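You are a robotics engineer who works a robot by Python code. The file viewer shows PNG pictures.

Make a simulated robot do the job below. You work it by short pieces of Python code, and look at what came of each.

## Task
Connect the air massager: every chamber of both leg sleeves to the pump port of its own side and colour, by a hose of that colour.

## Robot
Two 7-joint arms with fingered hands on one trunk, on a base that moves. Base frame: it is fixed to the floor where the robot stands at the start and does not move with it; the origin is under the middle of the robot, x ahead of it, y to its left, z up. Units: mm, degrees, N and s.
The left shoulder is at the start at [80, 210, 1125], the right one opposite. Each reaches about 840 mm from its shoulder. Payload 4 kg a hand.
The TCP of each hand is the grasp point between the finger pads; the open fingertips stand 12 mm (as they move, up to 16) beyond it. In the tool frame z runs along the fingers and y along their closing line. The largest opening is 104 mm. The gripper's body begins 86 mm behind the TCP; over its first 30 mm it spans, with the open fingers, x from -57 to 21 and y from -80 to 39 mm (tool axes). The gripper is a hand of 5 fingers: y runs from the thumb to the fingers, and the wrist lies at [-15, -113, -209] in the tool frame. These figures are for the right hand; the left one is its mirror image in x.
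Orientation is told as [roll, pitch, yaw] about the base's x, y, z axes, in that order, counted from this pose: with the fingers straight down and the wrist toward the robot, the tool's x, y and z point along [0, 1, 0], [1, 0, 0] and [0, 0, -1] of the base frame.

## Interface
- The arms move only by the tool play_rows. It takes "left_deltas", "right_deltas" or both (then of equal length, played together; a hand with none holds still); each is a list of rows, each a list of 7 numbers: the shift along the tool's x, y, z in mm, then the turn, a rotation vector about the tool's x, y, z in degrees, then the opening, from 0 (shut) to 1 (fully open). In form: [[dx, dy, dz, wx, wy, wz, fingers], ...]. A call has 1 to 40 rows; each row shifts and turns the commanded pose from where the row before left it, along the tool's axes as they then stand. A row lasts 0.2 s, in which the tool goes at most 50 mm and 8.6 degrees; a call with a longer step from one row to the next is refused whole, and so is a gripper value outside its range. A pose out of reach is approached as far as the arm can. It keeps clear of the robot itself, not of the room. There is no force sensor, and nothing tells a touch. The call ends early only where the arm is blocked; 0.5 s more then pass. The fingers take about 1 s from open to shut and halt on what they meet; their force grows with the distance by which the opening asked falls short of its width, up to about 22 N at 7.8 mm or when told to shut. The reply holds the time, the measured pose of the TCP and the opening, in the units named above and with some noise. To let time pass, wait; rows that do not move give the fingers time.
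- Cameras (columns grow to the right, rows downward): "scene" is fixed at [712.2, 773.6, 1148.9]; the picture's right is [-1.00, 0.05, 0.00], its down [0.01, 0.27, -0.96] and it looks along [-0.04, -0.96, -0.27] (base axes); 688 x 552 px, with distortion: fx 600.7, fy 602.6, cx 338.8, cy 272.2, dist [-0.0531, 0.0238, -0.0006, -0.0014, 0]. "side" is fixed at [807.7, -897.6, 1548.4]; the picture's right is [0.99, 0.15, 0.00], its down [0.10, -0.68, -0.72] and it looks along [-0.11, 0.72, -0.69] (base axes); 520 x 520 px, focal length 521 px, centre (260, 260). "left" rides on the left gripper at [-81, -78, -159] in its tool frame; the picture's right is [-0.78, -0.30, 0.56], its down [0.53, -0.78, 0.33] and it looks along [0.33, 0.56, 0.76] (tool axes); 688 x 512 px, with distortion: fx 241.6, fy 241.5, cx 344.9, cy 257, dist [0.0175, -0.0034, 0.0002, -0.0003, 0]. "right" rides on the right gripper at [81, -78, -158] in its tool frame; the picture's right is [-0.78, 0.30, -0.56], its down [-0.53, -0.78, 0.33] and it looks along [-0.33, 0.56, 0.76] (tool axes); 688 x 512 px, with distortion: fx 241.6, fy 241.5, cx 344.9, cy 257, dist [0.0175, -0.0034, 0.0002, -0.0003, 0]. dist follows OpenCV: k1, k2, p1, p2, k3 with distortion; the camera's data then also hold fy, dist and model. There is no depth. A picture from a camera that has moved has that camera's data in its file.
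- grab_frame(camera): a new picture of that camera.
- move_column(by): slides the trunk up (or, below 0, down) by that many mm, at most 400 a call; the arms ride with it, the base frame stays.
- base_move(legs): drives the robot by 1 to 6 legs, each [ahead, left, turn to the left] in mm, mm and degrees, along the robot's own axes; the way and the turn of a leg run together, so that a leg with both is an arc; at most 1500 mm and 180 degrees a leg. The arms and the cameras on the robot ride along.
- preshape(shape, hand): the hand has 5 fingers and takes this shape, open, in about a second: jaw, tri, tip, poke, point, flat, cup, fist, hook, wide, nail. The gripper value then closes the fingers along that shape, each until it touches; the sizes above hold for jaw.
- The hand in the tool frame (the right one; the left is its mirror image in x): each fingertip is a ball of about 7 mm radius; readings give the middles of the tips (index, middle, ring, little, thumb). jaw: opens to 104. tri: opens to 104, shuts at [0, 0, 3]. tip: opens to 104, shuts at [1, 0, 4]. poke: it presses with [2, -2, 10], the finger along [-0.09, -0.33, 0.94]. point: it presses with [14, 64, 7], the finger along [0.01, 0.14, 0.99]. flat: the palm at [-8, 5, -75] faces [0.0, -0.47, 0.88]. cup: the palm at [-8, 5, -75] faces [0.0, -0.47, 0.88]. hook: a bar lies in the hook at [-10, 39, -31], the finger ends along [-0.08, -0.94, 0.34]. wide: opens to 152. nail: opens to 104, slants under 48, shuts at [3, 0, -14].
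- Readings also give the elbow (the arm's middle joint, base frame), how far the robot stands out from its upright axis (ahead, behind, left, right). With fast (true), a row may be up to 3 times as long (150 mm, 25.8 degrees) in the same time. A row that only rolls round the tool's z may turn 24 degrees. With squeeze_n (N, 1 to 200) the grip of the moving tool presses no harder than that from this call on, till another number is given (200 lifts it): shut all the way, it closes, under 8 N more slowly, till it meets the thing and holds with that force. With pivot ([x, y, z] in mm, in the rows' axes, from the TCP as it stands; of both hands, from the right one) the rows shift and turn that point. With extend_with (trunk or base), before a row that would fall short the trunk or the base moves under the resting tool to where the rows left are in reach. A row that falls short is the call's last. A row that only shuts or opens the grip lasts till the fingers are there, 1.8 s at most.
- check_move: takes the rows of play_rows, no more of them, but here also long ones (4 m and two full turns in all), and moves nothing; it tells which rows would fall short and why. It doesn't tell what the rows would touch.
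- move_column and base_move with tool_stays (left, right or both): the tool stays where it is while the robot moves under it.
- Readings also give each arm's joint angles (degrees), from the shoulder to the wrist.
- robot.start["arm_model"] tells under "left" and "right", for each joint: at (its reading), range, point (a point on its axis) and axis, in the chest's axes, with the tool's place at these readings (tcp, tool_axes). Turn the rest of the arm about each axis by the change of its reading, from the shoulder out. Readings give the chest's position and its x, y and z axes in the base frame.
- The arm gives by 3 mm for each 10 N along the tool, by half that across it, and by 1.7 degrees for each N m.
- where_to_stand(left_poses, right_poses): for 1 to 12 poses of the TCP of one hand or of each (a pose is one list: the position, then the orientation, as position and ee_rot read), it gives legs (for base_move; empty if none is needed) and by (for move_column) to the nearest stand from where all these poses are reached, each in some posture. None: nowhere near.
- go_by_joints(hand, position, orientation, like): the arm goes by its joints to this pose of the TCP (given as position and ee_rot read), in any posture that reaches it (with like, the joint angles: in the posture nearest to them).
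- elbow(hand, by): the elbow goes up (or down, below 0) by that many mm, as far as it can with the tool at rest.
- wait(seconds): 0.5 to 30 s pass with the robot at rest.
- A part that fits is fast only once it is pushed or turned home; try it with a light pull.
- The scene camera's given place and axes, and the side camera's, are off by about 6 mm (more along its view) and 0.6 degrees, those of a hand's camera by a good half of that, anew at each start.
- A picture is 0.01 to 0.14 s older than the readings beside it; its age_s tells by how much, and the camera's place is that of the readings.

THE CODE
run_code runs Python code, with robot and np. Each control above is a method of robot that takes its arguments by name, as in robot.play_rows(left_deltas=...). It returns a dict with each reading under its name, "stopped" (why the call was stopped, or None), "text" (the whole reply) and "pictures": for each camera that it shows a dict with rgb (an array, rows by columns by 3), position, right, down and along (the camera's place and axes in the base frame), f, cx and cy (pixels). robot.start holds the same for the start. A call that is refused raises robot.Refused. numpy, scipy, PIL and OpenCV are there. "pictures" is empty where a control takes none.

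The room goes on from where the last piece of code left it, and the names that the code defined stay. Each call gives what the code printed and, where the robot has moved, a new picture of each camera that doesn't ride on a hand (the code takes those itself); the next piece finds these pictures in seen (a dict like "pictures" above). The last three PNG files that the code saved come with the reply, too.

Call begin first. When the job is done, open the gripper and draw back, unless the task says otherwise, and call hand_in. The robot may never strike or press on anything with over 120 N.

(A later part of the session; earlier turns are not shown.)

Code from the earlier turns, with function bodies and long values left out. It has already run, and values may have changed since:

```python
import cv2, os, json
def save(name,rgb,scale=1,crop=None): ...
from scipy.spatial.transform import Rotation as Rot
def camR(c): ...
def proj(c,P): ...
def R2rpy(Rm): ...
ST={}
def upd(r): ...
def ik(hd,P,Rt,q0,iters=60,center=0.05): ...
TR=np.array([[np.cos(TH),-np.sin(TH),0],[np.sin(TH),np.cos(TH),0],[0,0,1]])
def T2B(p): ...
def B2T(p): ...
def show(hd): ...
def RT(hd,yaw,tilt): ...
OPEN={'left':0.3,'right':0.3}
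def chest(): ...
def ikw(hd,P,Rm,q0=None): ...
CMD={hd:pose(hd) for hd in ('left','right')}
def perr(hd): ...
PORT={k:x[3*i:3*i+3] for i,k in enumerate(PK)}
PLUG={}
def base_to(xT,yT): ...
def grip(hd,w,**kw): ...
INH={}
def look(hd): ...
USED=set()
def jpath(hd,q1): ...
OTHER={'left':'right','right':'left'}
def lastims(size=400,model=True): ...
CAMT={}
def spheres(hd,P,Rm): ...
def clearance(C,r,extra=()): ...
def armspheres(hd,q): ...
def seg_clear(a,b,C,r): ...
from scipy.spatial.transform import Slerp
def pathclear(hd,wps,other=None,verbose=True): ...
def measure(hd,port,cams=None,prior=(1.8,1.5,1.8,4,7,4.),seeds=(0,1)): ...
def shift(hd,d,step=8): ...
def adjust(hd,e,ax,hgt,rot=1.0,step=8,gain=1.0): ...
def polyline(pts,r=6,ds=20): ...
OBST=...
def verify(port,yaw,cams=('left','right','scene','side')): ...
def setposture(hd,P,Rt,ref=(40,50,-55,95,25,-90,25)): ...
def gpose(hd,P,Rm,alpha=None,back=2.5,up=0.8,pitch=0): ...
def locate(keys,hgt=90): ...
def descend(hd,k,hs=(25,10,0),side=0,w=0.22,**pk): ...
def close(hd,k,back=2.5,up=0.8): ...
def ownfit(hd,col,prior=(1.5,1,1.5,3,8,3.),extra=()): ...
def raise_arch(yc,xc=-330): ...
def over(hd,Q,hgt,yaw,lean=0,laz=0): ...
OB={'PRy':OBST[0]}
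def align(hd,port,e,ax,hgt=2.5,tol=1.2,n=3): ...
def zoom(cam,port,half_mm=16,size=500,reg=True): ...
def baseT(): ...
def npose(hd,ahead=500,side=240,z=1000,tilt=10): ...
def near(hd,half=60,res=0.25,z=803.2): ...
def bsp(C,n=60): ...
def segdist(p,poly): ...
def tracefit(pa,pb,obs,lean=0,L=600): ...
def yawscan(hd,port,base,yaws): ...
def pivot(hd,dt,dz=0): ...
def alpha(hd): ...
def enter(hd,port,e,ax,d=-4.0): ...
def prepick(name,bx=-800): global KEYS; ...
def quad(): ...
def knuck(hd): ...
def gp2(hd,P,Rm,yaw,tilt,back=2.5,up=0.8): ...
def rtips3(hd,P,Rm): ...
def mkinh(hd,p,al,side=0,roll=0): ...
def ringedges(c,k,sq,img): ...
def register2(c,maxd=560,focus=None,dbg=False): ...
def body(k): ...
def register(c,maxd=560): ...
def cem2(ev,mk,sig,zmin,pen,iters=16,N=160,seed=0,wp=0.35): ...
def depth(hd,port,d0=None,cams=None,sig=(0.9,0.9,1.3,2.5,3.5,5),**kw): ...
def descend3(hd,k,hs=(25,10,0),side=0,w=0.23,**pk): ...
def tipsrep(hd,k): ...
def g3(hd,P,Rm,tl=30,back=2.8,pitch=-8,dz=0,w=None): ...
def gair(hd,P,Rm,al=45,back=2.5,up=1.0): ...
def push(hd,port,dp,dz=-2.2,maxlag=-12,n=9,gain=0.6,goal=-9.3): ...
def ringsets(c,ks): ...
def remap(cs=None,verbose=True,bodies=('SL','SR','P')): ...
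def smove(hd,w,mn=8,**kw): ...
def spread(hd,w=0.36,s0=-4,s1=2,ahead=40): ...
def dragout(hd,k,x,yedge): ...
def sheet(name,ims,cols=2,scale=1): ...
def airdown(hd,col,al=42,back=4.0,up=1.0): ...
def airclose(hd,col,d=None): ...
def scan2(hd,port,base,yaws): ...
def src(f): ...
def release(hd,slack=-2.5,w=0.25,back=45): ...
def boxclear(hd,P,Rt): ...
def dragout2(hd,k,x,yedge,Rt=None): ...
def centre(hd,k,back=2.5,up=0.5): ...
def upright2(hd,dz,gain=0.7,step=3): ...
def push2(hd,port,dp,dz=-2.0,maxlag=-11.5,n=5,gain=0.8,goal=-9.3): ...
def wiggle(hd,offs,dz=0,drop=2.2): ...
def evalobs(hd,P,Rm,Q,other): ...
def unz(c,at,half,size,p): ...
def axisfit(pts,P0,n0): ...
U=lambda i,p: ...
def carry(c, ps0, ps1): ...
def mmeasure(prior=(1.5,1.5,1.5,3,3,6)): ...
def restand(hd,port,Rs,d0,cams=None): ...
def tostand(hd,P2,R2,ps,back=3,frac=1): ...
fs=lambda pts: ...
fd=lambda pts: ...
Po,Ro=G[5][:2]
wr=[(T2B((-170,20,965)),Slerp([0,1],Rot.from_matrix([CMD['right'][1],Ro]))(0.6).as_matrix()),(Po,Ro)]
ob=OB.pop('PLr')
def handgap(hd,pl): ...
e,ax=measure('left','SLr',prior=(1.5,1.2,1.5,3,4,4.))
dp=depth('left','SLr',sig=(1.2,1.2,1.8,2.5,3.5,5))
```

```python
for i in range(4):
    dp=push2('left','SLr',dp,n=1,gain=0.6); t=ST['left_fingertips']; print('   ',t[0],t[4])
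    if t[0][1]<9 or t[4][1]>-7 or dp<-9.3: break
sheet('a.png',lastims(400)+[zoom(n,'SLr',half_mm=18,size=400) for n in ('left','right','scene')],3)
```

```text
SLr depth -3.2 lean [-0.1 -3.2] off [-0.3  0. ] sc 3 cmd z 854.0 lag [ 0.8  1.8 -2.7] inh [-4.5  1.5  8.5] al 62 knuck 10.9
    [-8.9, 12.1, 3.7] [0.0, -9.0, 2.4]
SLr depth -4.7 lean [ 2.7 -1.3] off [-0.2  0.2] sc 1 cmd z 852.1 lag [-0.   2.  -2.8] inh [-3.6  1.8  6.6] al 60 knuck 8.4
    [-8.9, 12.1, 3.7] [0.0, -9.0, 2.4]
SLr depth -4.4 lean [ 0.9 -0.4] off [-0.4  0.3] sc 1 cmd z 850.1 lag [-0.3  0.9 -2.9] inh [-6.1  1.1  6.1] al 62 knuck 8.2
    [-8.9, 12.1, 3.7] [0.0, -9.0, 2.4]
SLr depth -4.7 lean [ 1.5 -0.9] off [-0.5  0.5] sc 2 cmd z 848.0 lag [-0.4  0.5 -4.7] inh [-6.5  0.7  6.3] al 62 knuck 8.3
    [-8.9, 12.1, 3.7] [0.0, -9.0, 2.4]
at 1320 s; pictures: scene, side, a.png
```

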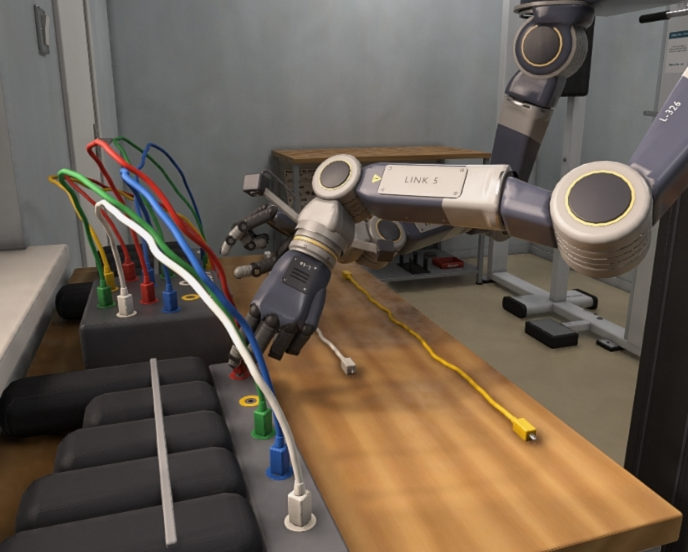

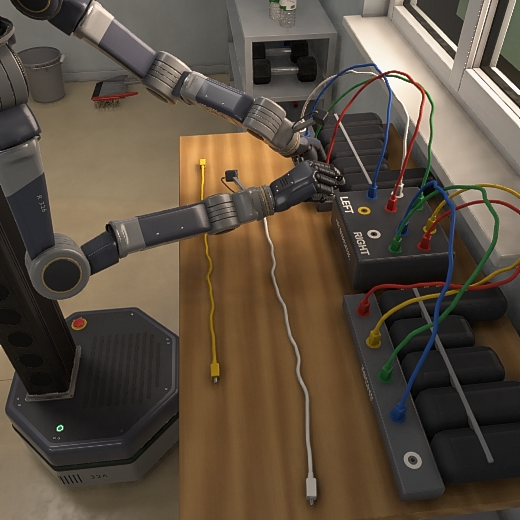

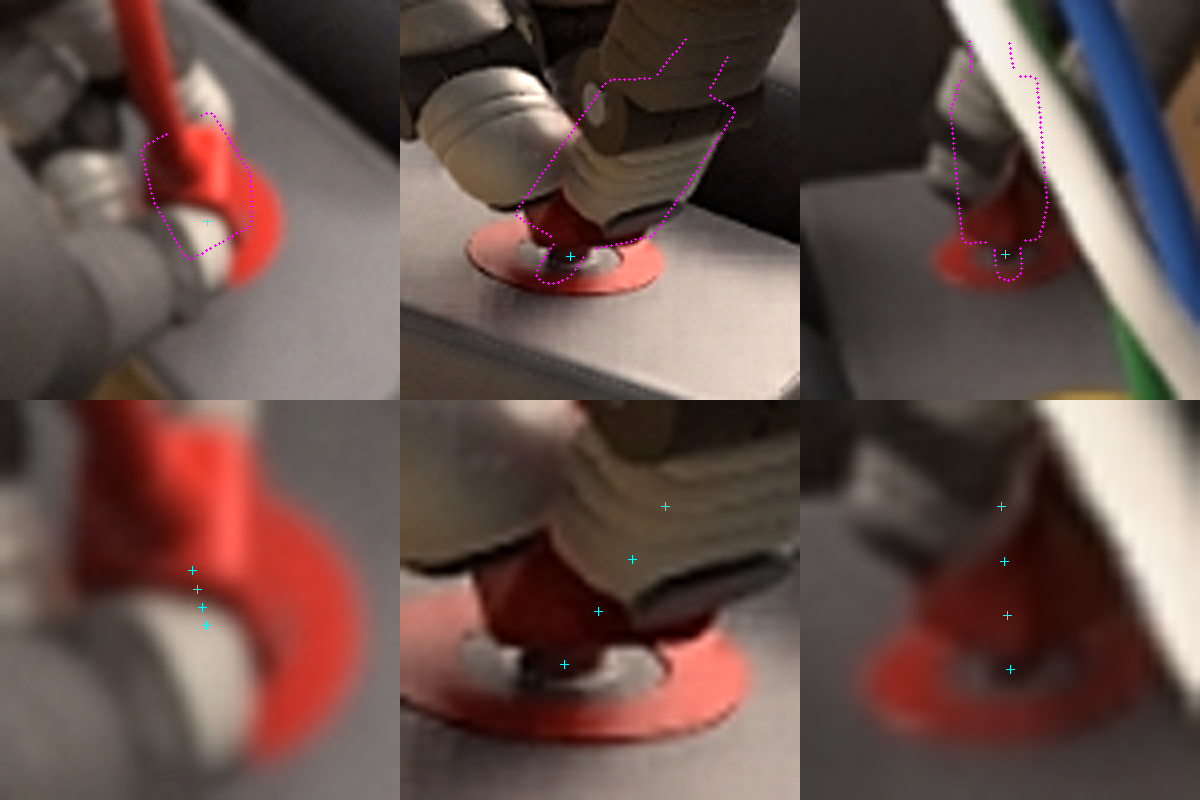

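```python
for i in range(4):
    dp=push2('left','SLr',dp,n=1,gain=0.5,maxlag=-10); t=ST['left_fingertips']; print('   ',t[0],t[4])
    if t[0][1]<9 or t[4][1]>-7 or dp<-9.3: break
sheet('a.png',lastims(400)+[zoom(n,'SLr',half_mm=18,size=400) for n in ('left','right','scene')],3)
```

```text
SLr depth -5.6 lean [ 1.8 -0.1] off [-0.4  0.2] sc -1 cmd z 846.0 lag [-0.8  0.8 -6.2] inh [-5.4 -0.5  6.7] al 61 knuck 7.7
    [-8.9, 12.1, 3.7] [0.0, -9.0, 2.4]
SLr depth -8.2 lean [ 0.2 -1.6] off [-0.4 -0.1] sc -3 cmd z 844.0 lag [-0.5  1.3 -5.5] inh [-6.5  0.8  6.6] al 62 knuck 7.6
    [-8.9, 12.1, 3.7] [0.0, -9.0, 2.4]
SLr depth -11.1 lean [ 0.9 -0.1] off [0.3 0.2] sc -2 cmd z 842.0 lag [-0.6  1.3 -7. ] inh [-4.8  0.7  8.8] al 62 knuck 7.3
    [-8.9, 12.1, 3.7] [0.0, -9.0, 2.4]
at 1322 s; pictures: scene, side, a.png
```

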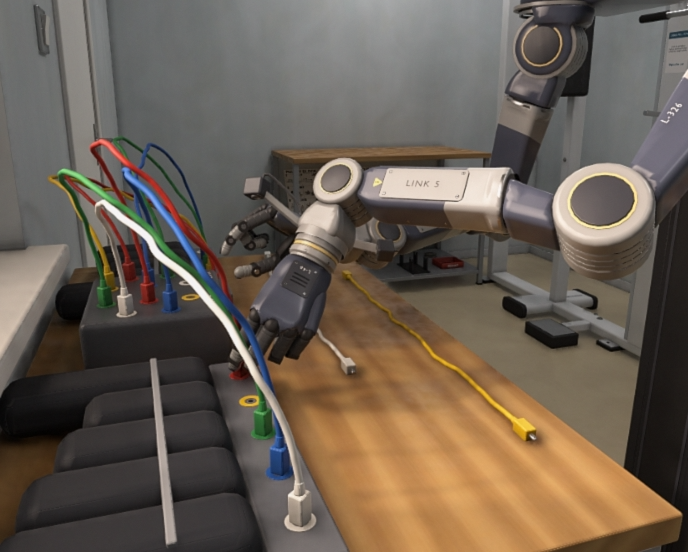

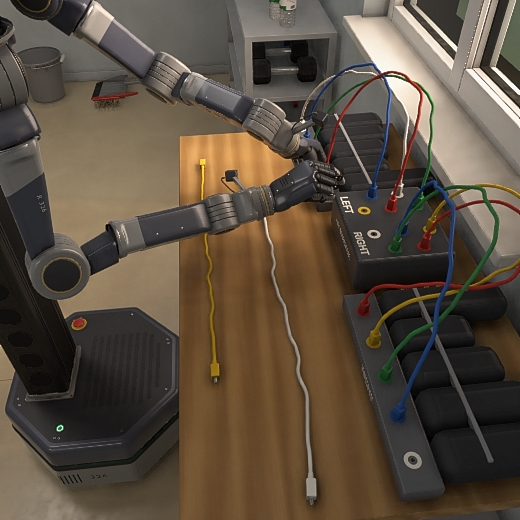

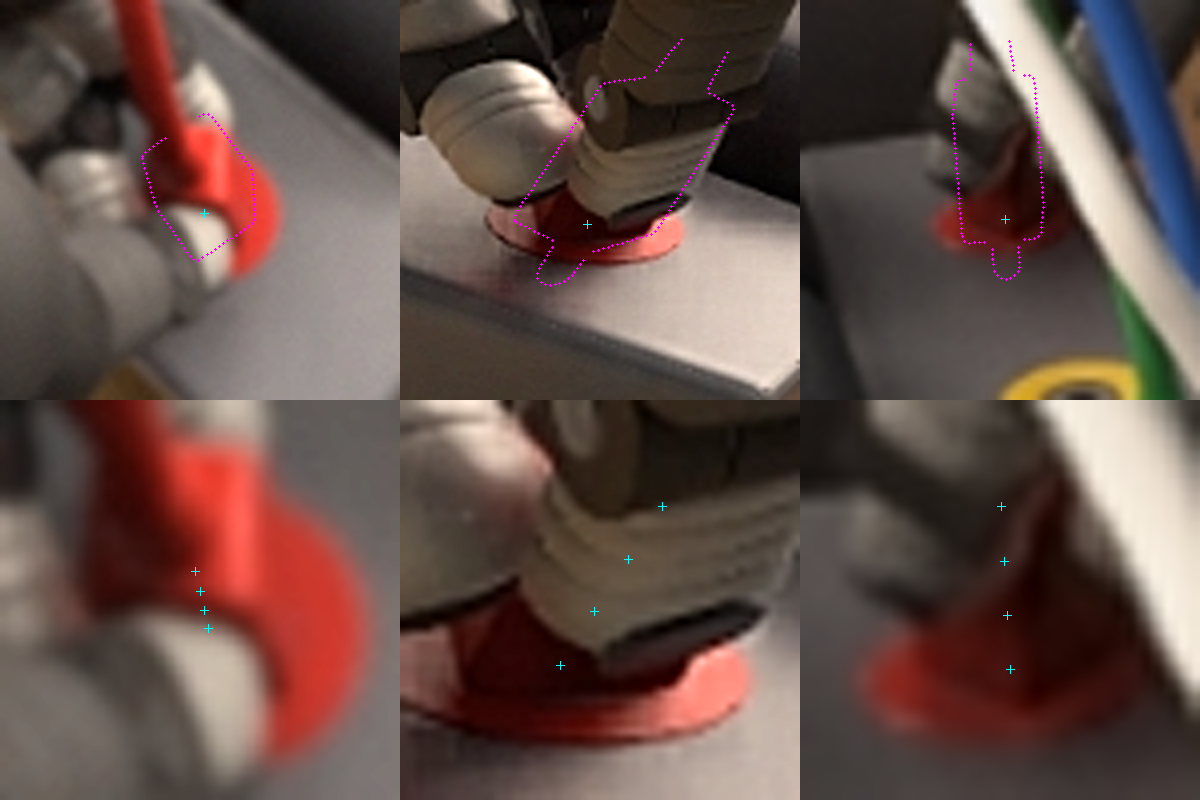

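```python
shift('left',TR@np.array([0.3,-0.5,-1.5]),step=3); print(perr('left')[0]@TR)
release('left')
USED.add('SLr')
ims=verify('SLr',70,cams=('left','right','scene'))
ims+= [zoom(n,'SLr',half_mm=22,size=330) for n in ('left','right','scene')]
sheet('a.png',ims,3)
```

```text
[-1.37  0.78 -7.54]
 clearance (25, 0, array([-127.,  209.,  871.])) joint margin 24 q2min 45 q end [  5.  45. -58.  72.  -2. -91. 122.]
SLr depth -9.5 lean [-1.2  3.1] sc 12
at 1328 s; pictures: scene, side, a.png
```

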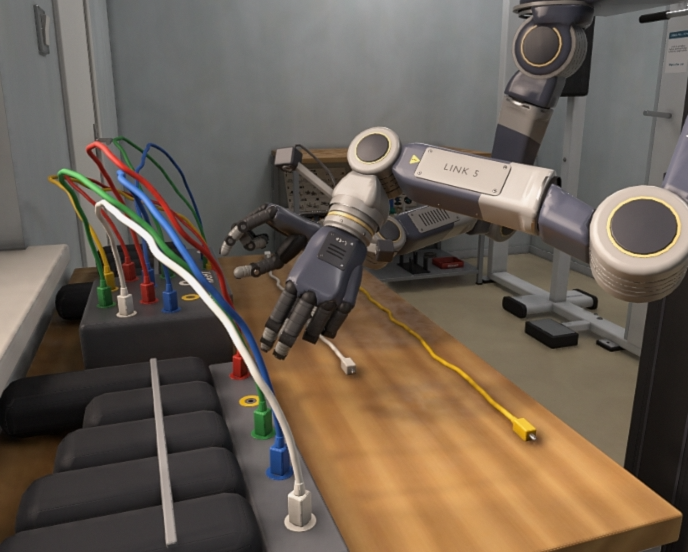

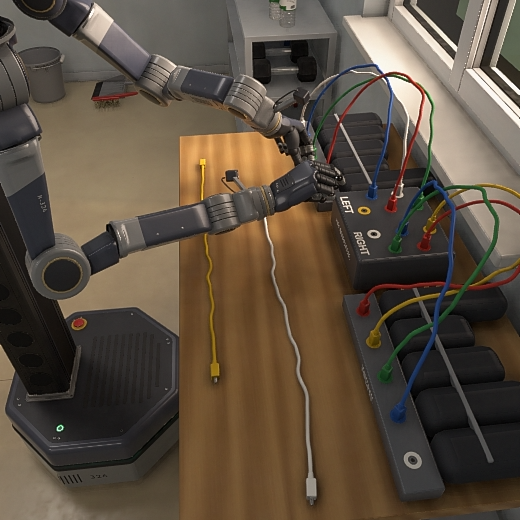

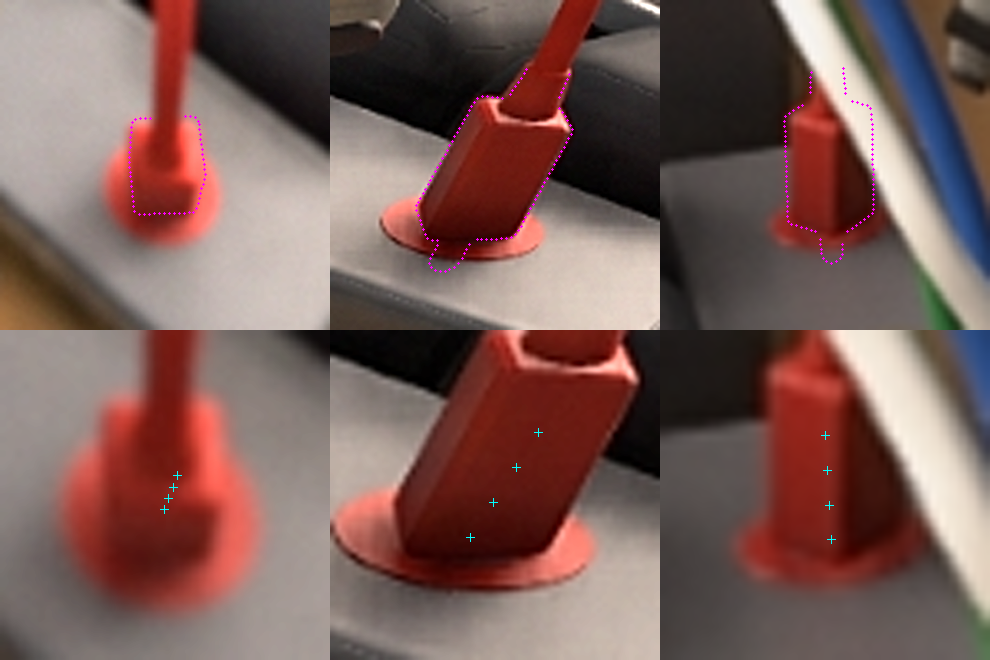

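```python
OB['PLr']=ob; OBST[:]=list(OB.values())
smove('left',[(T2B((-200,330,960)),RT('left',35,-10)),npose('left',ahead=480,side=290,z=1020)])
upd(robot.preshape(shape='tip',hand='left')); OPEN['left']=1; grip('left',0.22)
P,Rm=CMD['right']
cand=[(P+TR@np.array(d,float),Rm) for d in ((-30,40,-35),(-40,60,-45),(-45,90,-45),(-50,120,-45))]
for c_ in cand: print(evalobs('right',*c_,PORT['SLr'],CMD['left']))
```

```text
clearance (43, 1, array([-151.,  238.,  898.])) joint margin 18 q2min 44 q end [ 61.  56. -65. 113.  35. -95.  24.]
{'az': -168, 'el': 19, 'd': 254, 'uv': array([-0.6,  0.2]), 'cl': 41, 'i': 12, 'own': 51, 'q': array([ 45.,   9., -71.,  75.,  47.,  25., -34.]), 'e': np.float64(0.0), 'arm': 45}
{'az': -173, 'el': 16, 'd': 258, 'uv': array([-0.48,  0.19]), 'cl': 31, 'i': 12, 'own': 51, 'q': array([ 40.,   8., -69.,  74.,  49.,  28., -37.]), 'e': np.float64(0.0), 'arm': 35}
{'az': 180, 'el': 16, 'd': 261, 'uv': array([-0.35,  0.24]), 'cl': 31, 'i': 12, 'own': 41, 'q': array([ 29.,  10., -66.,  73.,  59.,  33., -45.]), 'e': np.float64(0.0), 'arm': 35}
{'az': 173, 'el': 16, 'd': 267, 'uv': array([-0.24,  0.29]), 'cl': 31, 'i': 12, 'own': 22, 'q': array([ 20.,  12., -64.,  71.,  68.,  39., -52.]), 'e': np.float64(0.0), 'arm': 35}
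at 1335 s; pictures: scene, side
```

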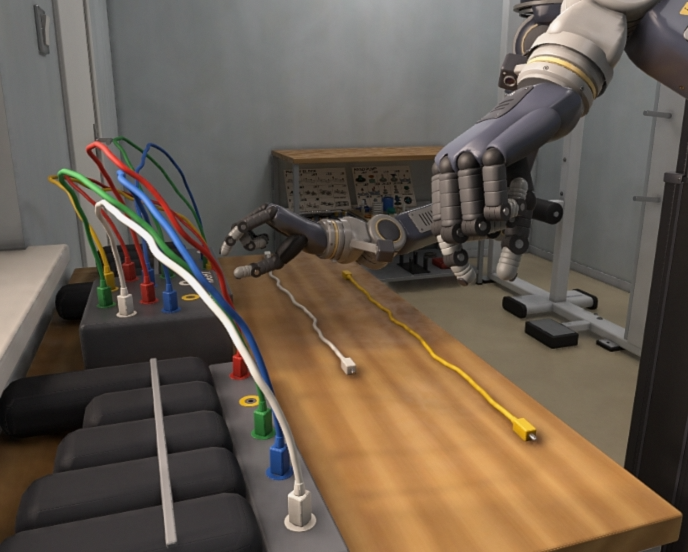

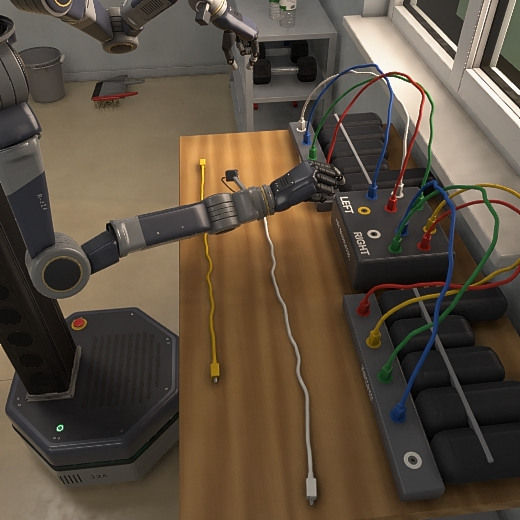

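```python
def plan_close(hd,Q,az,el=10,n=20000,seed=0,mar=18,azw=25,slide=(0,),dmax=200):
    oh=OTHER[hd]; rs=np.random.RandomState(seed)
    ex=[spheres(oh,*CMD[oh]),armspheres(oh,ST[oh+'_joint angles'])]+[(T2B(o[0]),o[1]) for o in OBST]
    Rc=CMD[hd][1]; out=[]; T_=Q+[0,0,3]
    for i in range(n):
        a_=az+rs.randn()*azw; e_=el+rs.randn()*3; d_=rs.uniform(90,dmax)
        cp=T_+d_*TR@np.array([np.cos(np.radians(e_))*np.cos(np.radians(a_)),np.cos(np.radians(e_))*np.sin(np.radians(a_)),np.sin(np.radians(e_))])
        Rm=Rot.from_rotvec(rs.randn(3)*0.5).as_matrix()@Rc
        P=cp-Rm@CAMT[hd][0]; X=CAMT[hd][1]@Rm.T@(T_-cp)
        if X[2]<=0 or abs(X[0]/X[2])>1.2 or abs(X[1]/X[2])>0.85: continue
        C,r=spheres(hd,P,Rm)
        if seg_clear(cp,T_,C[:-2],r[:-2]).min()<14: continue
        cl=min(clearance(C+TR@np.array([0,s_,0]),r,ex).min() for s_ in slide)
        if cl<mar: continue
        ang=np.degrees(Rot.from_matrix(Rm@Rc.T).magnitude())
        out.append((X[2]/25+((e_-el)/5)**2+ang/50-min(cl,35)/20,P,Rm,(round(a_),round(e_),round(d_),round(X[2]),round(cl),round(ang))))
    out.sort(key=lambda a:a[0]); good=[]
    for sc_,P,Rm,info in out[:80]:
        ok=True
        for s_ in slide:
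            q,e,m,el_=ikw(hd,P+TR@np.array([0,s_,0]),Rm,ST[hd+'_joint angles'])
            if e>1 or m<10 or q[1]<6 or clearance(*armspheres(hd,q),ex).min()<20: ok=False; break
        if ok: good.append((P,Rm,info,q))
        if len(good)>=5: break
    for g in good: print('obs',B2T(g[0]).round(),(R2rpy(TR.T@g[1])).round(),g[2],g[3].round())
    return good
OB['PLr']=polyline([(5,36,890),(10,38,950),(40,55,1020),(70,110,1080),(50,170,1085),(-10,205,1020),(-75,198,930),(-100,189,860)],r=10); OBST[:]=list(OB.values())
G=plan_close('right',PORT['SLr'],-160,el=11,slide=(0,140,210),dmax=220)
```

```text
obs [-108.   54.  962.] [-79. -39.  49.] (-164, 14, 174, 100, 22, 60) [ -37.   42.  -31.   34.   87.   67. -116.]
obs [-147.   36.  930.] [-62. -55.  41.] (-166, 9, 213, 134, 35, 42) [-34.  33. -34.  43.  83.  71. -95.]
obs [-120.   74.  945.] [-67. -59.  56.] (-168, 11, 197, 131, 25, 38) [-31.  38. -40.  36.  78.  65. -84.]
obs [-136.   36.  955.] [-70. -41.  44.] (-164, 15, 211, 125, 41, 54) [ -33.   34.  -32.   49.   91.   66. -120.]
obs [-194.   38.  888.] [-21. -57. -12.] (-182, 14, 218, 136, 40, 42) [-55.  44.  -8.  22.  90.  90. -76.]
at 1335 s; pictures: none, as the robot has not moved
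```

```python
Pi,Ri=G[0][0]+TR@np.array([-18,0,-8]),G[0][1]
smove('right',[(T2B((-150,45,945)),Slerp([0,1],Rot.from_matrix([CMD['right'][1],Ri]))(0.4).as_matrix()),(Pi,Ri)],step=15,astep=5); show('right')
def foot(cam,port,half_mm=20,size=600):
    c=look(cam); Q=PORT[port]; dist=(Q-c['position'])@camR(c)[2]
    # re-project onto an upright virtual camera aimed at the port
    al=Q+[0,0,8]-c['position']; D=np.linalg.norm(al); al/=D; rt=np.cross(al,[0,0,1.]); rt/=np.linalg.norm(rt); dn=np.cross(al,rt)
    g=np.linspace(-half_mm,half_mm,size); U,V=np.meshgrid(g,g); W=Q+[0,0,8]+U.ravel()[:,None]*rt+V.ravel()[:,None]*dn
    uv=proj(c,W).astype(np.float32); im=cv2.remap(c['rgb'],uv[:,0].reshape(U.shape),uv[:,1].reshape(U.shape),cv2.INTER_CUBIC).astype(float)
    im=np.clip(im*min(2.5,235/np.percentile(im,99.5)),0,255).astype(np.uint8).copy()
    cv2.putText(im,'%s d%.0f el%.0f'%(port,D,np.degrees(np.arcsin(-al[2]))),(5,20),0,0.6,(0,255,255),2); return im
ims=[foot('right','SLr')]
save('b.png',look('right')['rgb'])
smove('right',[(Pi+TR@np.array([-10,140,0]),Ri)],step=20)
ims+=[foot('right','SLr'),foot('right','SLg')]
sheet('a.png',ims,3)
```

```text
clearance (34, 13, array([-126.,   54.,  954.])) joint margin 55 q2min 2 q end [  23.   17.  -63.   74.   78.   48. -117.]
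right T [-125.55   51.86  953.9 ] rpy [-78.9 -38.8  63.5] w 25.7 q [  23.   17.  -63.   74.   77.   48. -117.] elb [-598.  -91.  946.]
 clearance (34, 13, array([-127.,   77.,  954.])) joint margin 46 q2min 19 q end [ -13.   32.  -57.   57.   96.   69. -122.]
at 1340 s; pictures: scene, side, b.png, a.png
```

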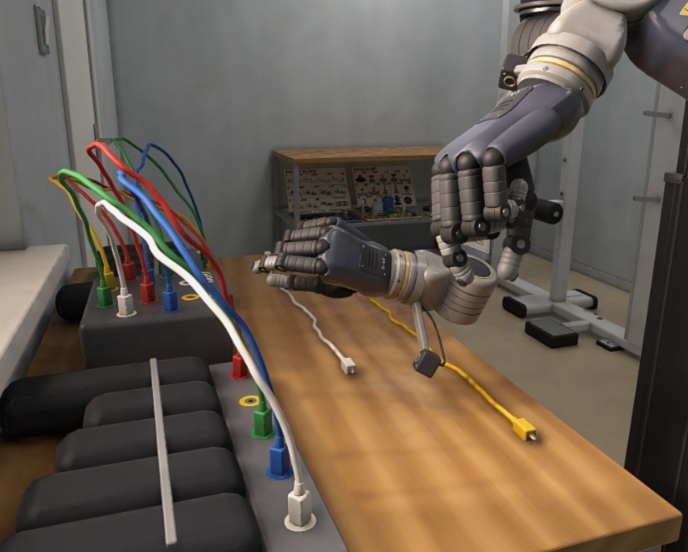

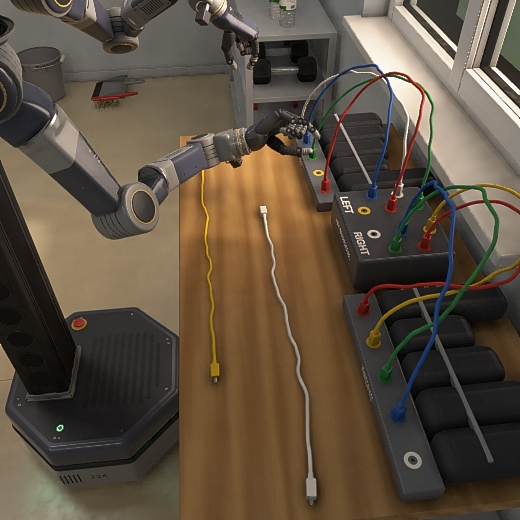

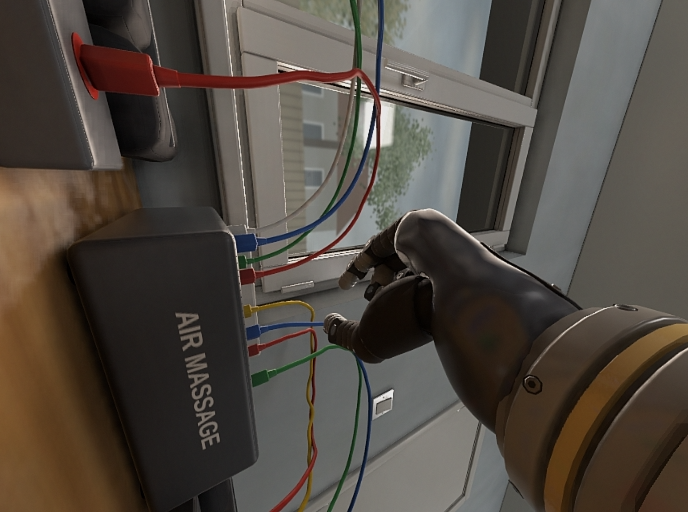

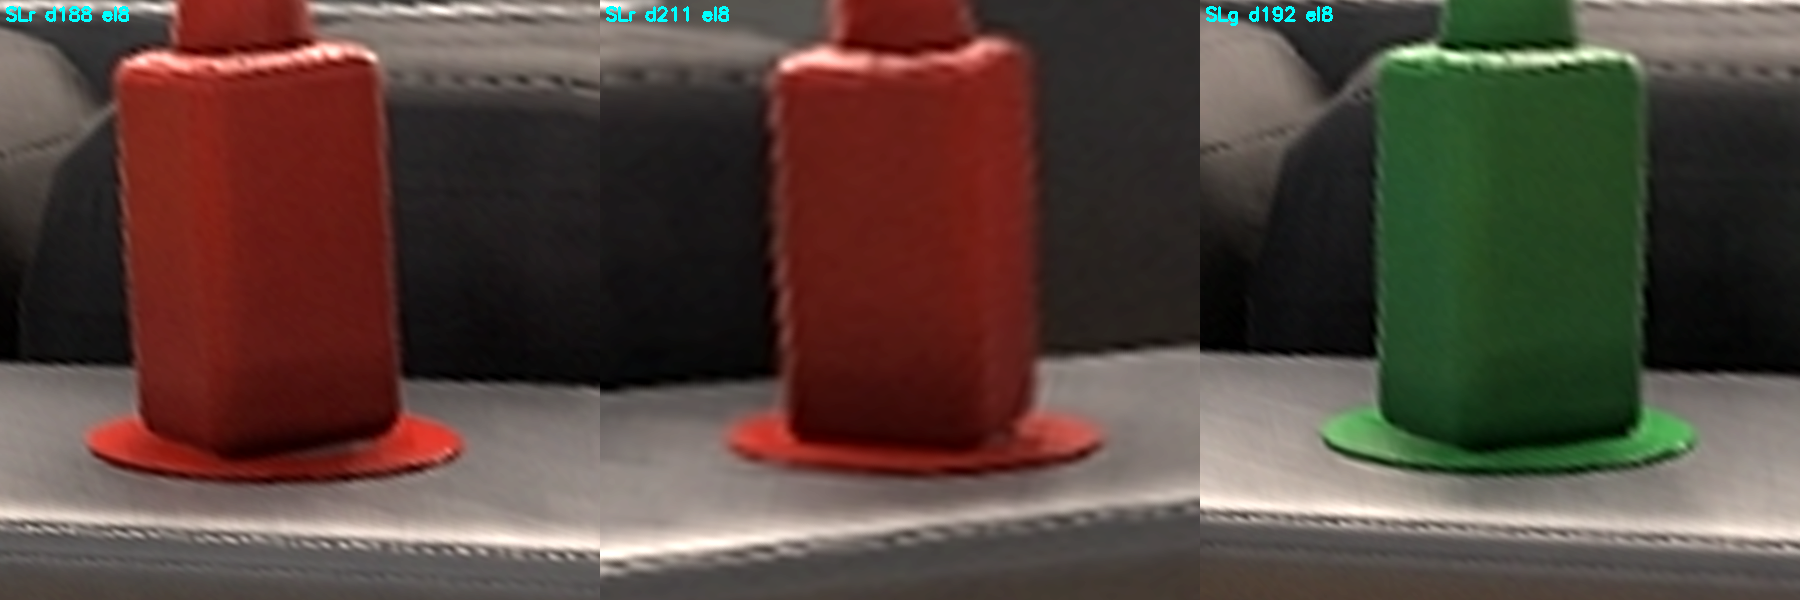

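```python
print(handgap('right',(Pi+TR@np.array([-10,210,0]),Ri)),handgap('right',(Pi+TR@np.array([-10,270,0]),Ri)))
smove('left',[npose('left',ahead=470,side=400,z=1090)])
smove('right',[(Pi+TR@np.array([-12,210,0]),Ri)],step=20)
ims=[foot('right','SLb')]
smove('right',[(Pi+TR@np.array([-15,280,0]),Ri)],step=20); show('right')
ims+=[foot('right','SLb'),foot('right','SLw')]
sheet('a.png',ims,3)
```

```text
(106, (np.int64(9), np.int64(0))) (50, (np.int64(9), np.int64(0)))
 clearance (147, 3, array([-261.,  476., 1032.])) joint margin 19 q2min 58 q end [ 71.  66. -53. 105.  52. -96.   8.]
 clearance (34, 13, array([-136.,  217.,  954.])) joint margin 38 q2min 35 q end [ -30.   41.  -54.   40.  103.   75. -118.]
right T [-133.83  262.66  953.2 ] rpy [-78.8 -38.9  63.4] w 25.7 q [ -31.   41.  -52.   41.  101.   75. -118.] elb [-493.   39. 1006.]
  err [-4.08  0.31  0.65] [-0.22  0.15  0.24]
 clearance (29, 0, array([-140.,  311.,  954.])) joint margin 8 q2min 45 q end [ -51.   55.  -48.   10.  107.   76. -108.]
right T [-140.2  330.6  955.4] rpy [-78.6 -38.9  63.6] w 25.7 q [ -50.   54.  -46.   14.  106.   76. -110.] elb [-498.  125. 1046.]
at 1345 s; pictures: scene, side, a.png
```

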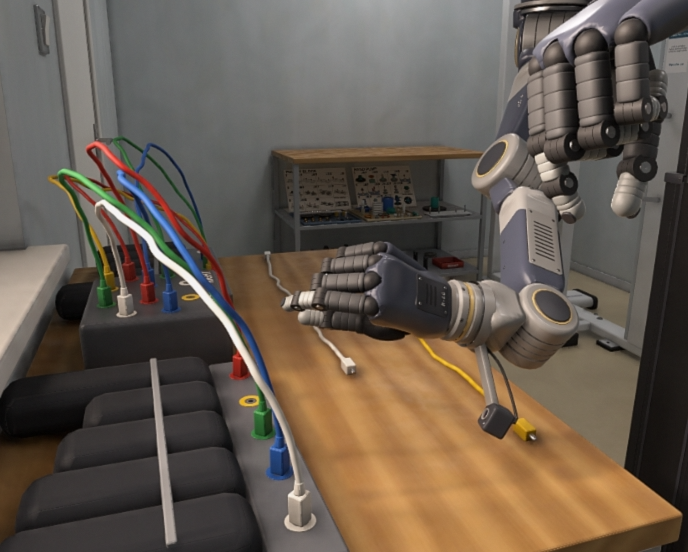

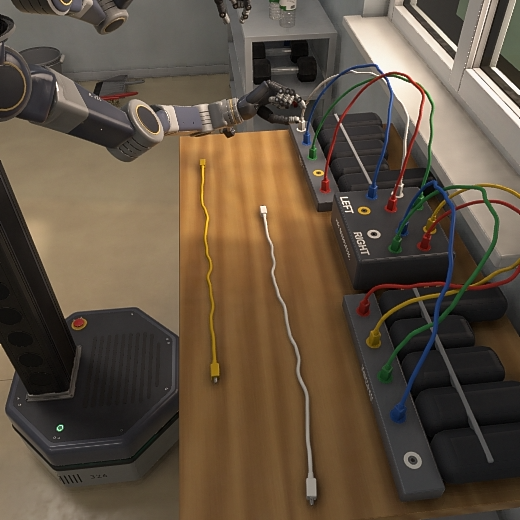

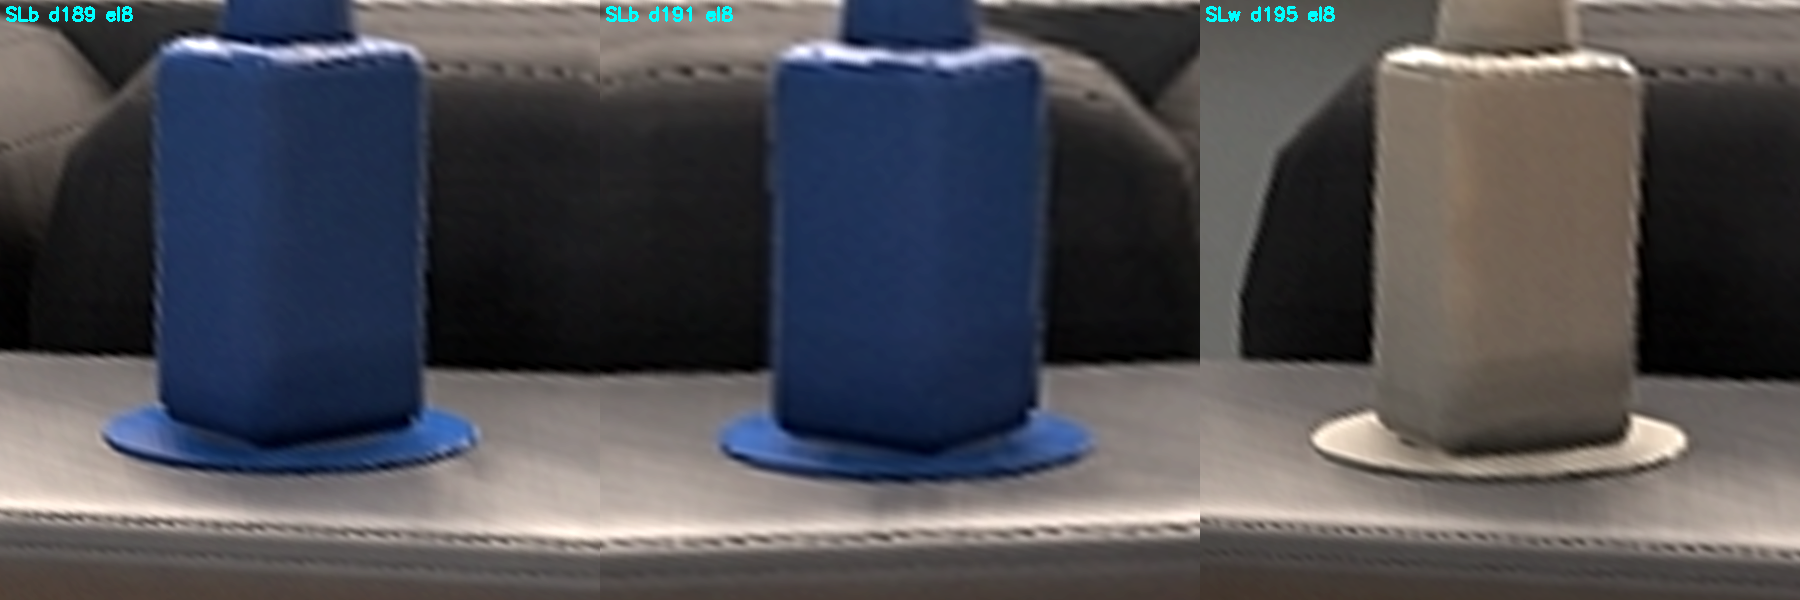

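```python
INSP_L=(Pi,Ri)
Rmid=Slerp([0,1],Rot.from_matrix([Ro,Ri]))(0.4).as_matrix()
wr2=[(Pi+TR@np.array([-25,140,5]),Ri),(Pi+TR@np.array([-20,0,10]),Ri),(T2B((-160,45,965)),Rmid),(T2B((-160,30,965)),Ro),(T2B((-185,10,985)),wr[0][1]),(T2B((-210,-10,1000)),RT('right',-10,-35)),npose('right',ahead=480)]
for i in (2,4,5,6,7): pathclear('right',wr2[:i])
```

```text
clearance (32, 0, array([-142.,  311.,  955.])) joint margin 23 q2min 11 q end [  24.   11.  -59.   79.   72.   43. -118.]
 clearance (32, 0, array([-142.,  311.,  955.])) joint margin 23 q2min -2 q end [ 15.  -2. -18.  93. -36.   9.  39.]
 clearance (32, 0, array([-142.,  311.,  955.])) joint margin 0 q2min -2 q end [  10.    2.   -5.  108. -148.   35.  172.]
 clearance (32, 0, array([-142.,  311.,  955.])) joint margin 0 q2min -2 q end [ -26.   35.   52.  104. -164.   96.  172.]
 clearance (32, 0, array([-142.,  311.,  955.])) joint margin 0 q2min -2 q end [  21.   28.  -22.  116. -164.  104.  172.]
at 1345 s; pictures: none, as the robot has not moved
```

```python
smove('right',[(Pi+TR@np.array([-25,140,10]),Ri),(T2B((-190,20,1060)),Ri)],step=25); show('right')
base_to(-880,225)
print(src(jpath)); 
P,Rt=npose('right',ahead=470,z=1030)
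c,A=chest(); q,e_,m,el=ik('right',A.T@(P-c),A.T@Rt,np.array((40,50,-55,95,25,-90,25)),30,center=0.01); dev,an,tr=jpath('right',q); print(q.round(),dev,an,B2T(tr).round()[::2].tolist())
```

```text
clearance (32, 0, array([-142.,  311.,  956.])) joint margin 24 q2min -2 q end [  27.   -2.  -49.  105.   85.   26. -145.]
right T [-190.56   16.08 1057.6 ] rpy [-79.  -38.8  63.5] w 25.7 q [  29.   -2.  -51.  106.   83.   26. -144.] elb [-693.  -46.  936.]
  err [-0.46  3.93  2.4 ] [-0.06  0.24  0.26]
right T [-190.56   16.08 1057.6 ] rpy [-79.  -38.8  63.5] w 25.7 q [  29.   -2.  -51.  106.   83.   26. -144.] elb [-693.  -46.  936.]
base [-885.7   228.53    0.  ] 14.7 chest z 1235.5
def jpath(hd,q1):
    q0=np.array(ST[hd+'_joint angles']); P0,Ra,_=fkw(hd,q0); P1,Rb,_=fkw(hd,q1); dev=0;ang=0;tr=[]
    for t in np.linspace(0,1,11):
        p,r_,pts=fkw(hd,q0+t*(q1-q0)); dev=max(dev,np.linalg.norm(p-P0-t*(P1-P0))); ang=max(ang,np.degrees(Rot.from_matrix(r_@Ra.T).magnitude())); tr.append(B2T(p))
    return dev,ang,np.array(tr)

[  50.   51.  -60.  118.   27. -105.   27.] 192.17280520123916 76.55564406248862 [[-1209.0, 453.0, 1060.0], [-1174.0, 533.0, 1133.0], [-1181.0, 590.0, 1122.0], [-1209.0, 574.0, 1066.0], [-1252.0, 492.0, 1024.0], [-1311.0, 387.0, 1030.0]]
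at 1352 s; pictures: scene, side
```

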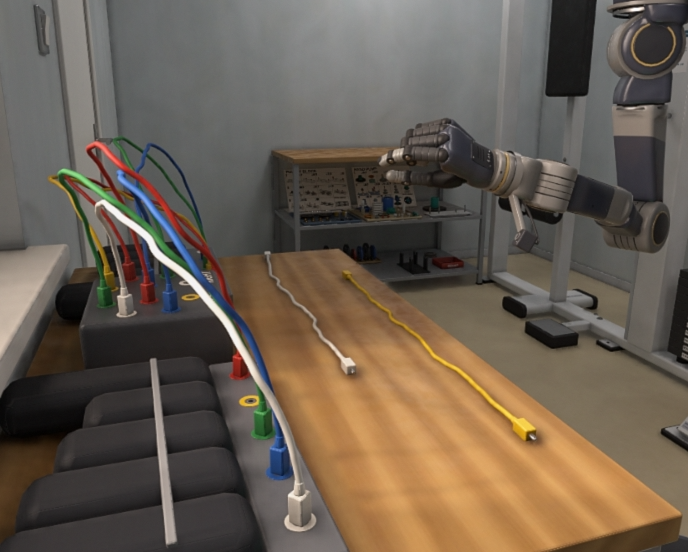

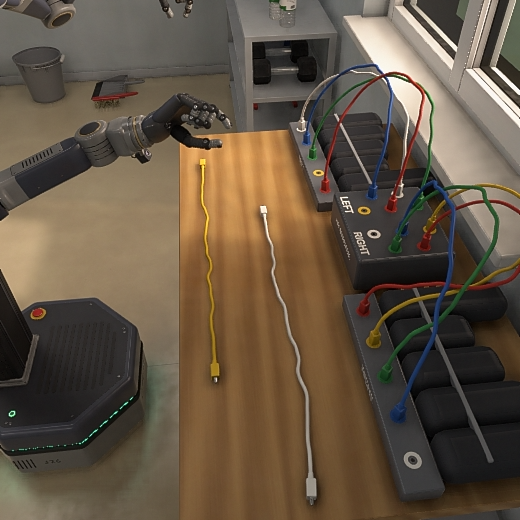

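```python
print(tr.round()[::2].tolist())
ok=setposture('right',P,Rt); print(ok); show('right')
smove('left',[npose('left',ahead=470,z=1020)])
sc_=look('scene'); sd_=look('side')
sheet('a.png',[sc_['rgb'][100:450,20:370],sd_['rgb'][0:350,170:520]],2,2)
```

```text
[[-333.0, 79.0, 1060.0], [-320.0, 165.0, 1133.0], [-342.0, 218.0, 1122.0], [-364.0, 196.0, 1066.0], [-385.0, 105.0, 1024.0], [-416.0, -11.0, 1030.0]]
right T [-414.23  -12.49 1029.8 ] rpy [-9.9  0.1 14.6] w 25.7 q [ 58.  71. -78. 119.  43. -93.  46.] elb [-671. -235. 1133.]
  err [-1.68  0.62  0.2 ] [-0.07 -0.12  0.1 ]
True
right T [-414.23  -12.49 1029.8 ] rpy [-9.9  0.1 14.6] w 25.7 q [ 58.  71. -78. 119.  43. -93.  46.] elb [-671. -235. 1133.]
 clearance (201, 0, array([-416.,  469., 1020.])) joint margin 15 q2min 57 q end [  56.   57.  -70.  118.   33. -100.   34.]
at 1359 s; pictures: scene, side, a.png
```

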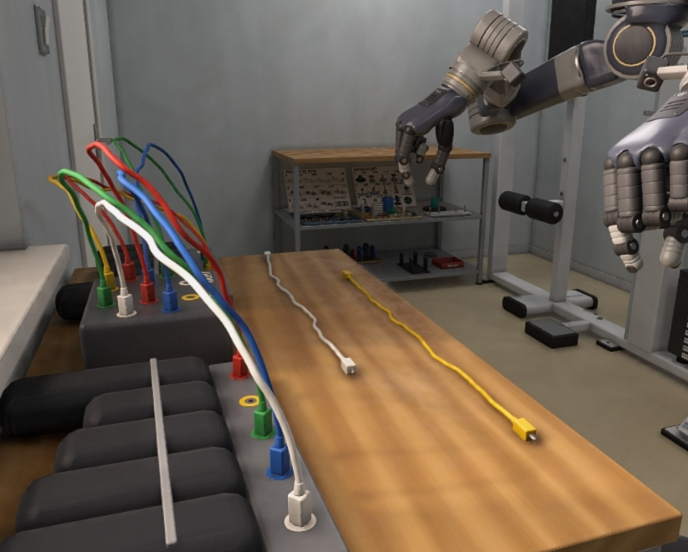

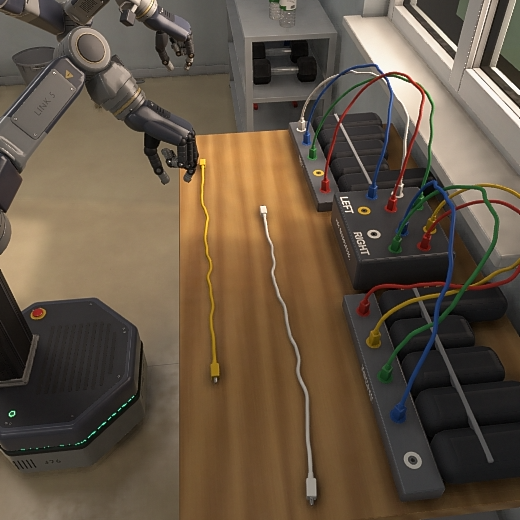

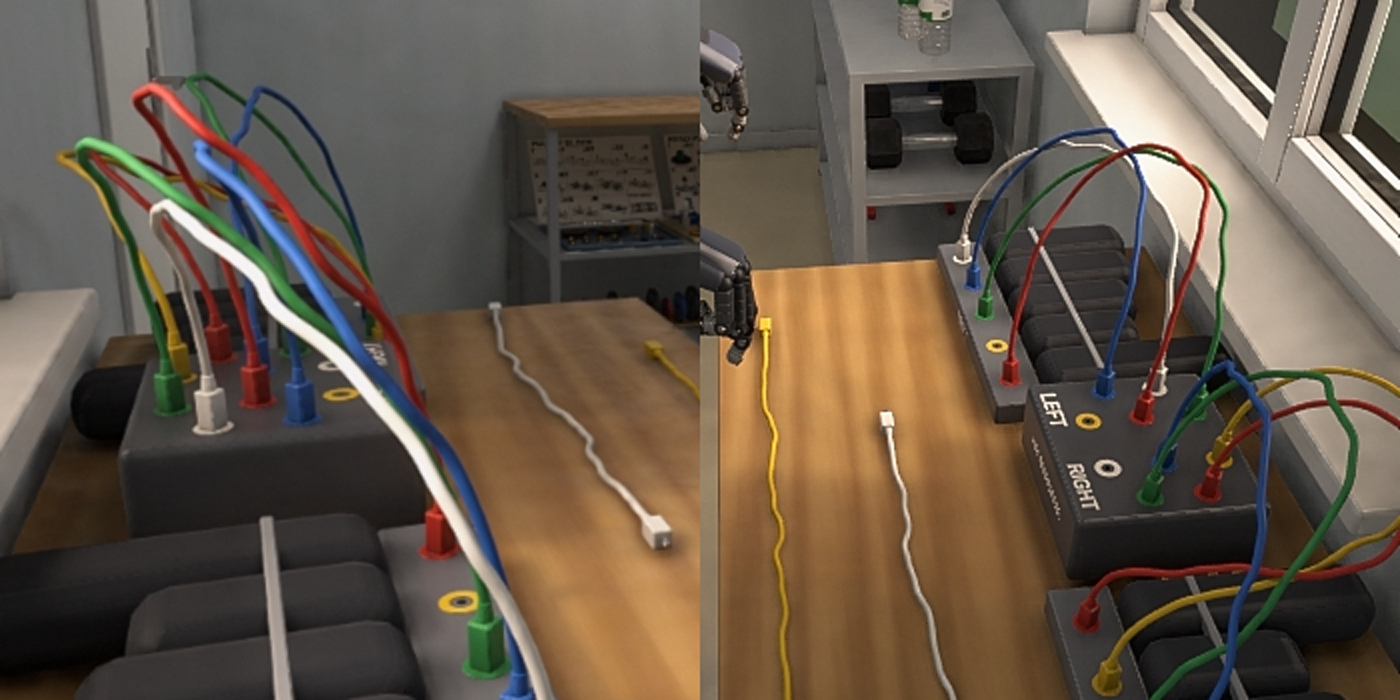

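```python
fd=lambda pts:[(170+(x-700)/2,y/2) for x,y in pts]
obs=[(sc_,fs([(245,340),(215,250),(180,170),(145,110),(145,88),(185,115),(240,165),(300,235),(365,305),(400,370)])),(sd_,fd([(1155,375),(1185,290),(1205,200),(1190,170),(1150,148),(1100,165),(1050,220),(1025,290),(1015,340)]))]
X=tracefit('PLr','SLr',obs,lean=25); OB['PLr']=polyline(X,r=7)
obs=[(sc_,fs([(290,350),(262,260),(230,190),(200,148),(240,190),(300,275),(360,365),(440,440),(490,530)])),(sd_,fd([(1112,350),(1135,280),(1142,190),(1130,155),(1105,130),(1060,140),(1010,185),(982,240)]))]
X=tracefit('PLb','SLb',obs,lean=15); OB['PLb']=polyline(X,r=7); OBST[:]=list(OB.values())
INH['left']=mkinh('left',(-3,0.7,8),63); INH['right']=mkinh('right',(-1.2,-0.5,5.5),48)
scan2('right','PLy',(-738,165),[-70,-60,-50,-40,-30,-20])
scan2('left','SLy',(-738,165),[50,60,70,80,90])
base_to(-815,230)
P,Rt=gpose('left',*PLUG['y2L'],alpha=25); pathclear('left',[(P+[0,0,90],Rt)])
ims=locate({'left':'y2L'})
sheet('a.png',[cv2.resize(ims[0],(480,480)),near('left')],2)
```

```text
cost 7.8 [[5.0, 36.0, 912.0], [29.0, 53.0, 1020.0], [50.0, 97.0, 1086.0], [42.0, 159.0, 1105.0], [12.0, 216.0, 1086.0], [-28.0, 243.0, 1041.0], [-68.0, 228.0, 978.0], [-95.0, 193.0, 884.0]]
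cost 7.9 [[-23.0, 82.0, 912.0], [-2.0, 108.0, 1017.0], [16.0, 188.0, 1073.0], [6.0, 281.0, 1080.0], [-21.0, 344.0, 1046.0], [-53.0, 370.0, 996.0], [-86.0, 382.0, 956.0], [-102.0, 399.0, 883.0]]
  PLy -70 hose 28 (PLb,1) box 13 (4) ik err 0.0 margin 50 [-15.  34.  -5.  67. -38. -65. 110.]
  PLy -60 hose 31 (PLb,1) box 13 (4) ik err 0.0 margin 56 [ -6.  31. -12.  71. -27. -59.  99.]
  PLy -50 hose 30 (PLr,0) box 10 (5) ik err 0.0 margin 62 [  2.  30. -19.  73. -15. -53.  86.]
  PLy -40 hose 27 (PLr,0) box 8 (5) ik err 0.0 margin 66 [ 10.  31. -24.  73.   0. -49.  71.]
  PLy -30 hose 24 (PLr,0) box 8 (5) ik err 0.0 margin 68 [ 16.  33. -28.  70.  17. -47.  54.]
  PLy -20 hose 21 (PLr,0) box 8 (5) ik err 0.0 margin 64 [ 21.  37. -31.  66.  34. -47.  37.]
  SLy 50 hose -2 (PLg,4) box 0 (3) ik err 0.0 margin 48 [ -5.  29. -20.  72. -22. -67.  88.]
  SLy 60 hose 6 (PLg,4) box 6 (3) ik err 0.0 margin 43 [-13.  31. -13.  68. -30. -72.  98.]
  SLy 70 hose 9 (PLg,3) box 13 (3) ik err 0.0 margin 38 [-21.  34.  -5.  63. -38. -77. 107.]
  SLy 80 hose 13 (PLg,3) box 19 (3) ik err 0.0 margin 34 [-28.  39.   4.  55. -46. -81. 116.]
  SLy 90 hose 18 (PLg,3) box 24 (3) ik err 0.0 margin 30 [-32.  45.  12.  46. -53. -85. 125.]
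base [-814.35  223.46    0.  ] 14.7 chest z 1237.1
 clearance (82, 0, array([-377.,  365.,  901.])) joint margin 11 q2min 47 q end [  35.   47.  -95.  110.    3. -104.   53.]
y2L [-375.2  370.2  807. ] moved [1.7 0.9 0. ] dir 87.6 sc 8
at 1363 s; pictures: scene, side, a.png
```

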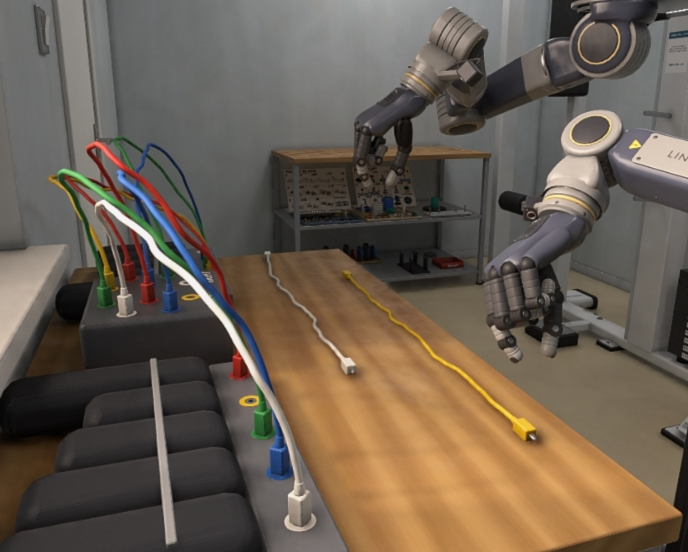

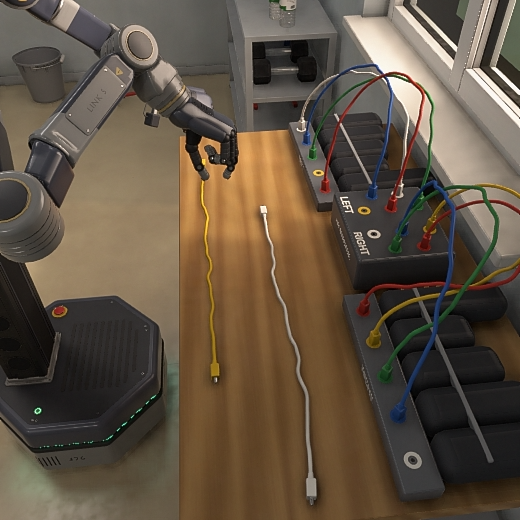

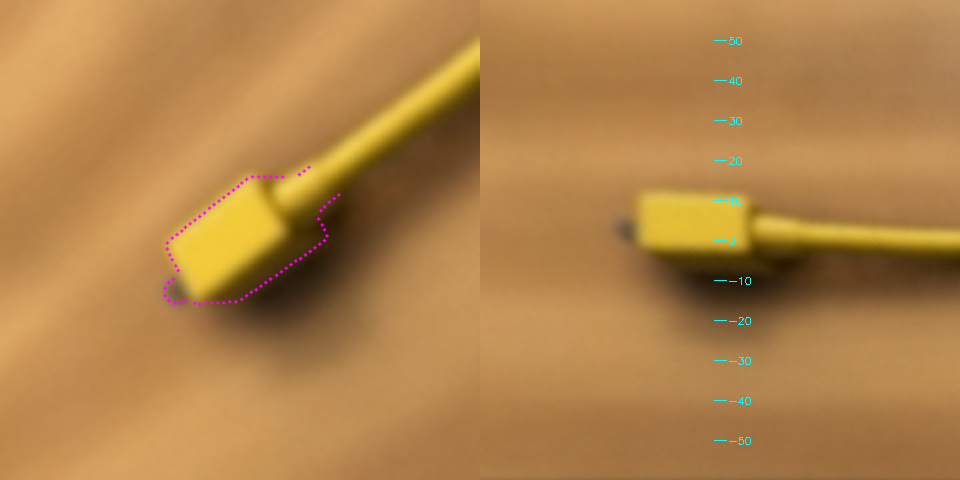

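```python
ims=[descend('left','y2L',alpha=40)]
ims.append(centre('left','y2L',up=1.5))
sheet('a.png',ims,2)
```

```text
y2L tips (along,side,up) [[-3.1, 19.8, 1.9], [-4.1, -17.2, 2.4]] sc -3 q [  25.   42. -105.   90.   -7. -102.   59.]
y2L tips [[-2.0, 14.1, -0.1], [-1.9, -12.7, 1.0]] sc -3 [-0.4  0.3 -1.3]
at 1367 s; pictures: scene, side, a.png
```

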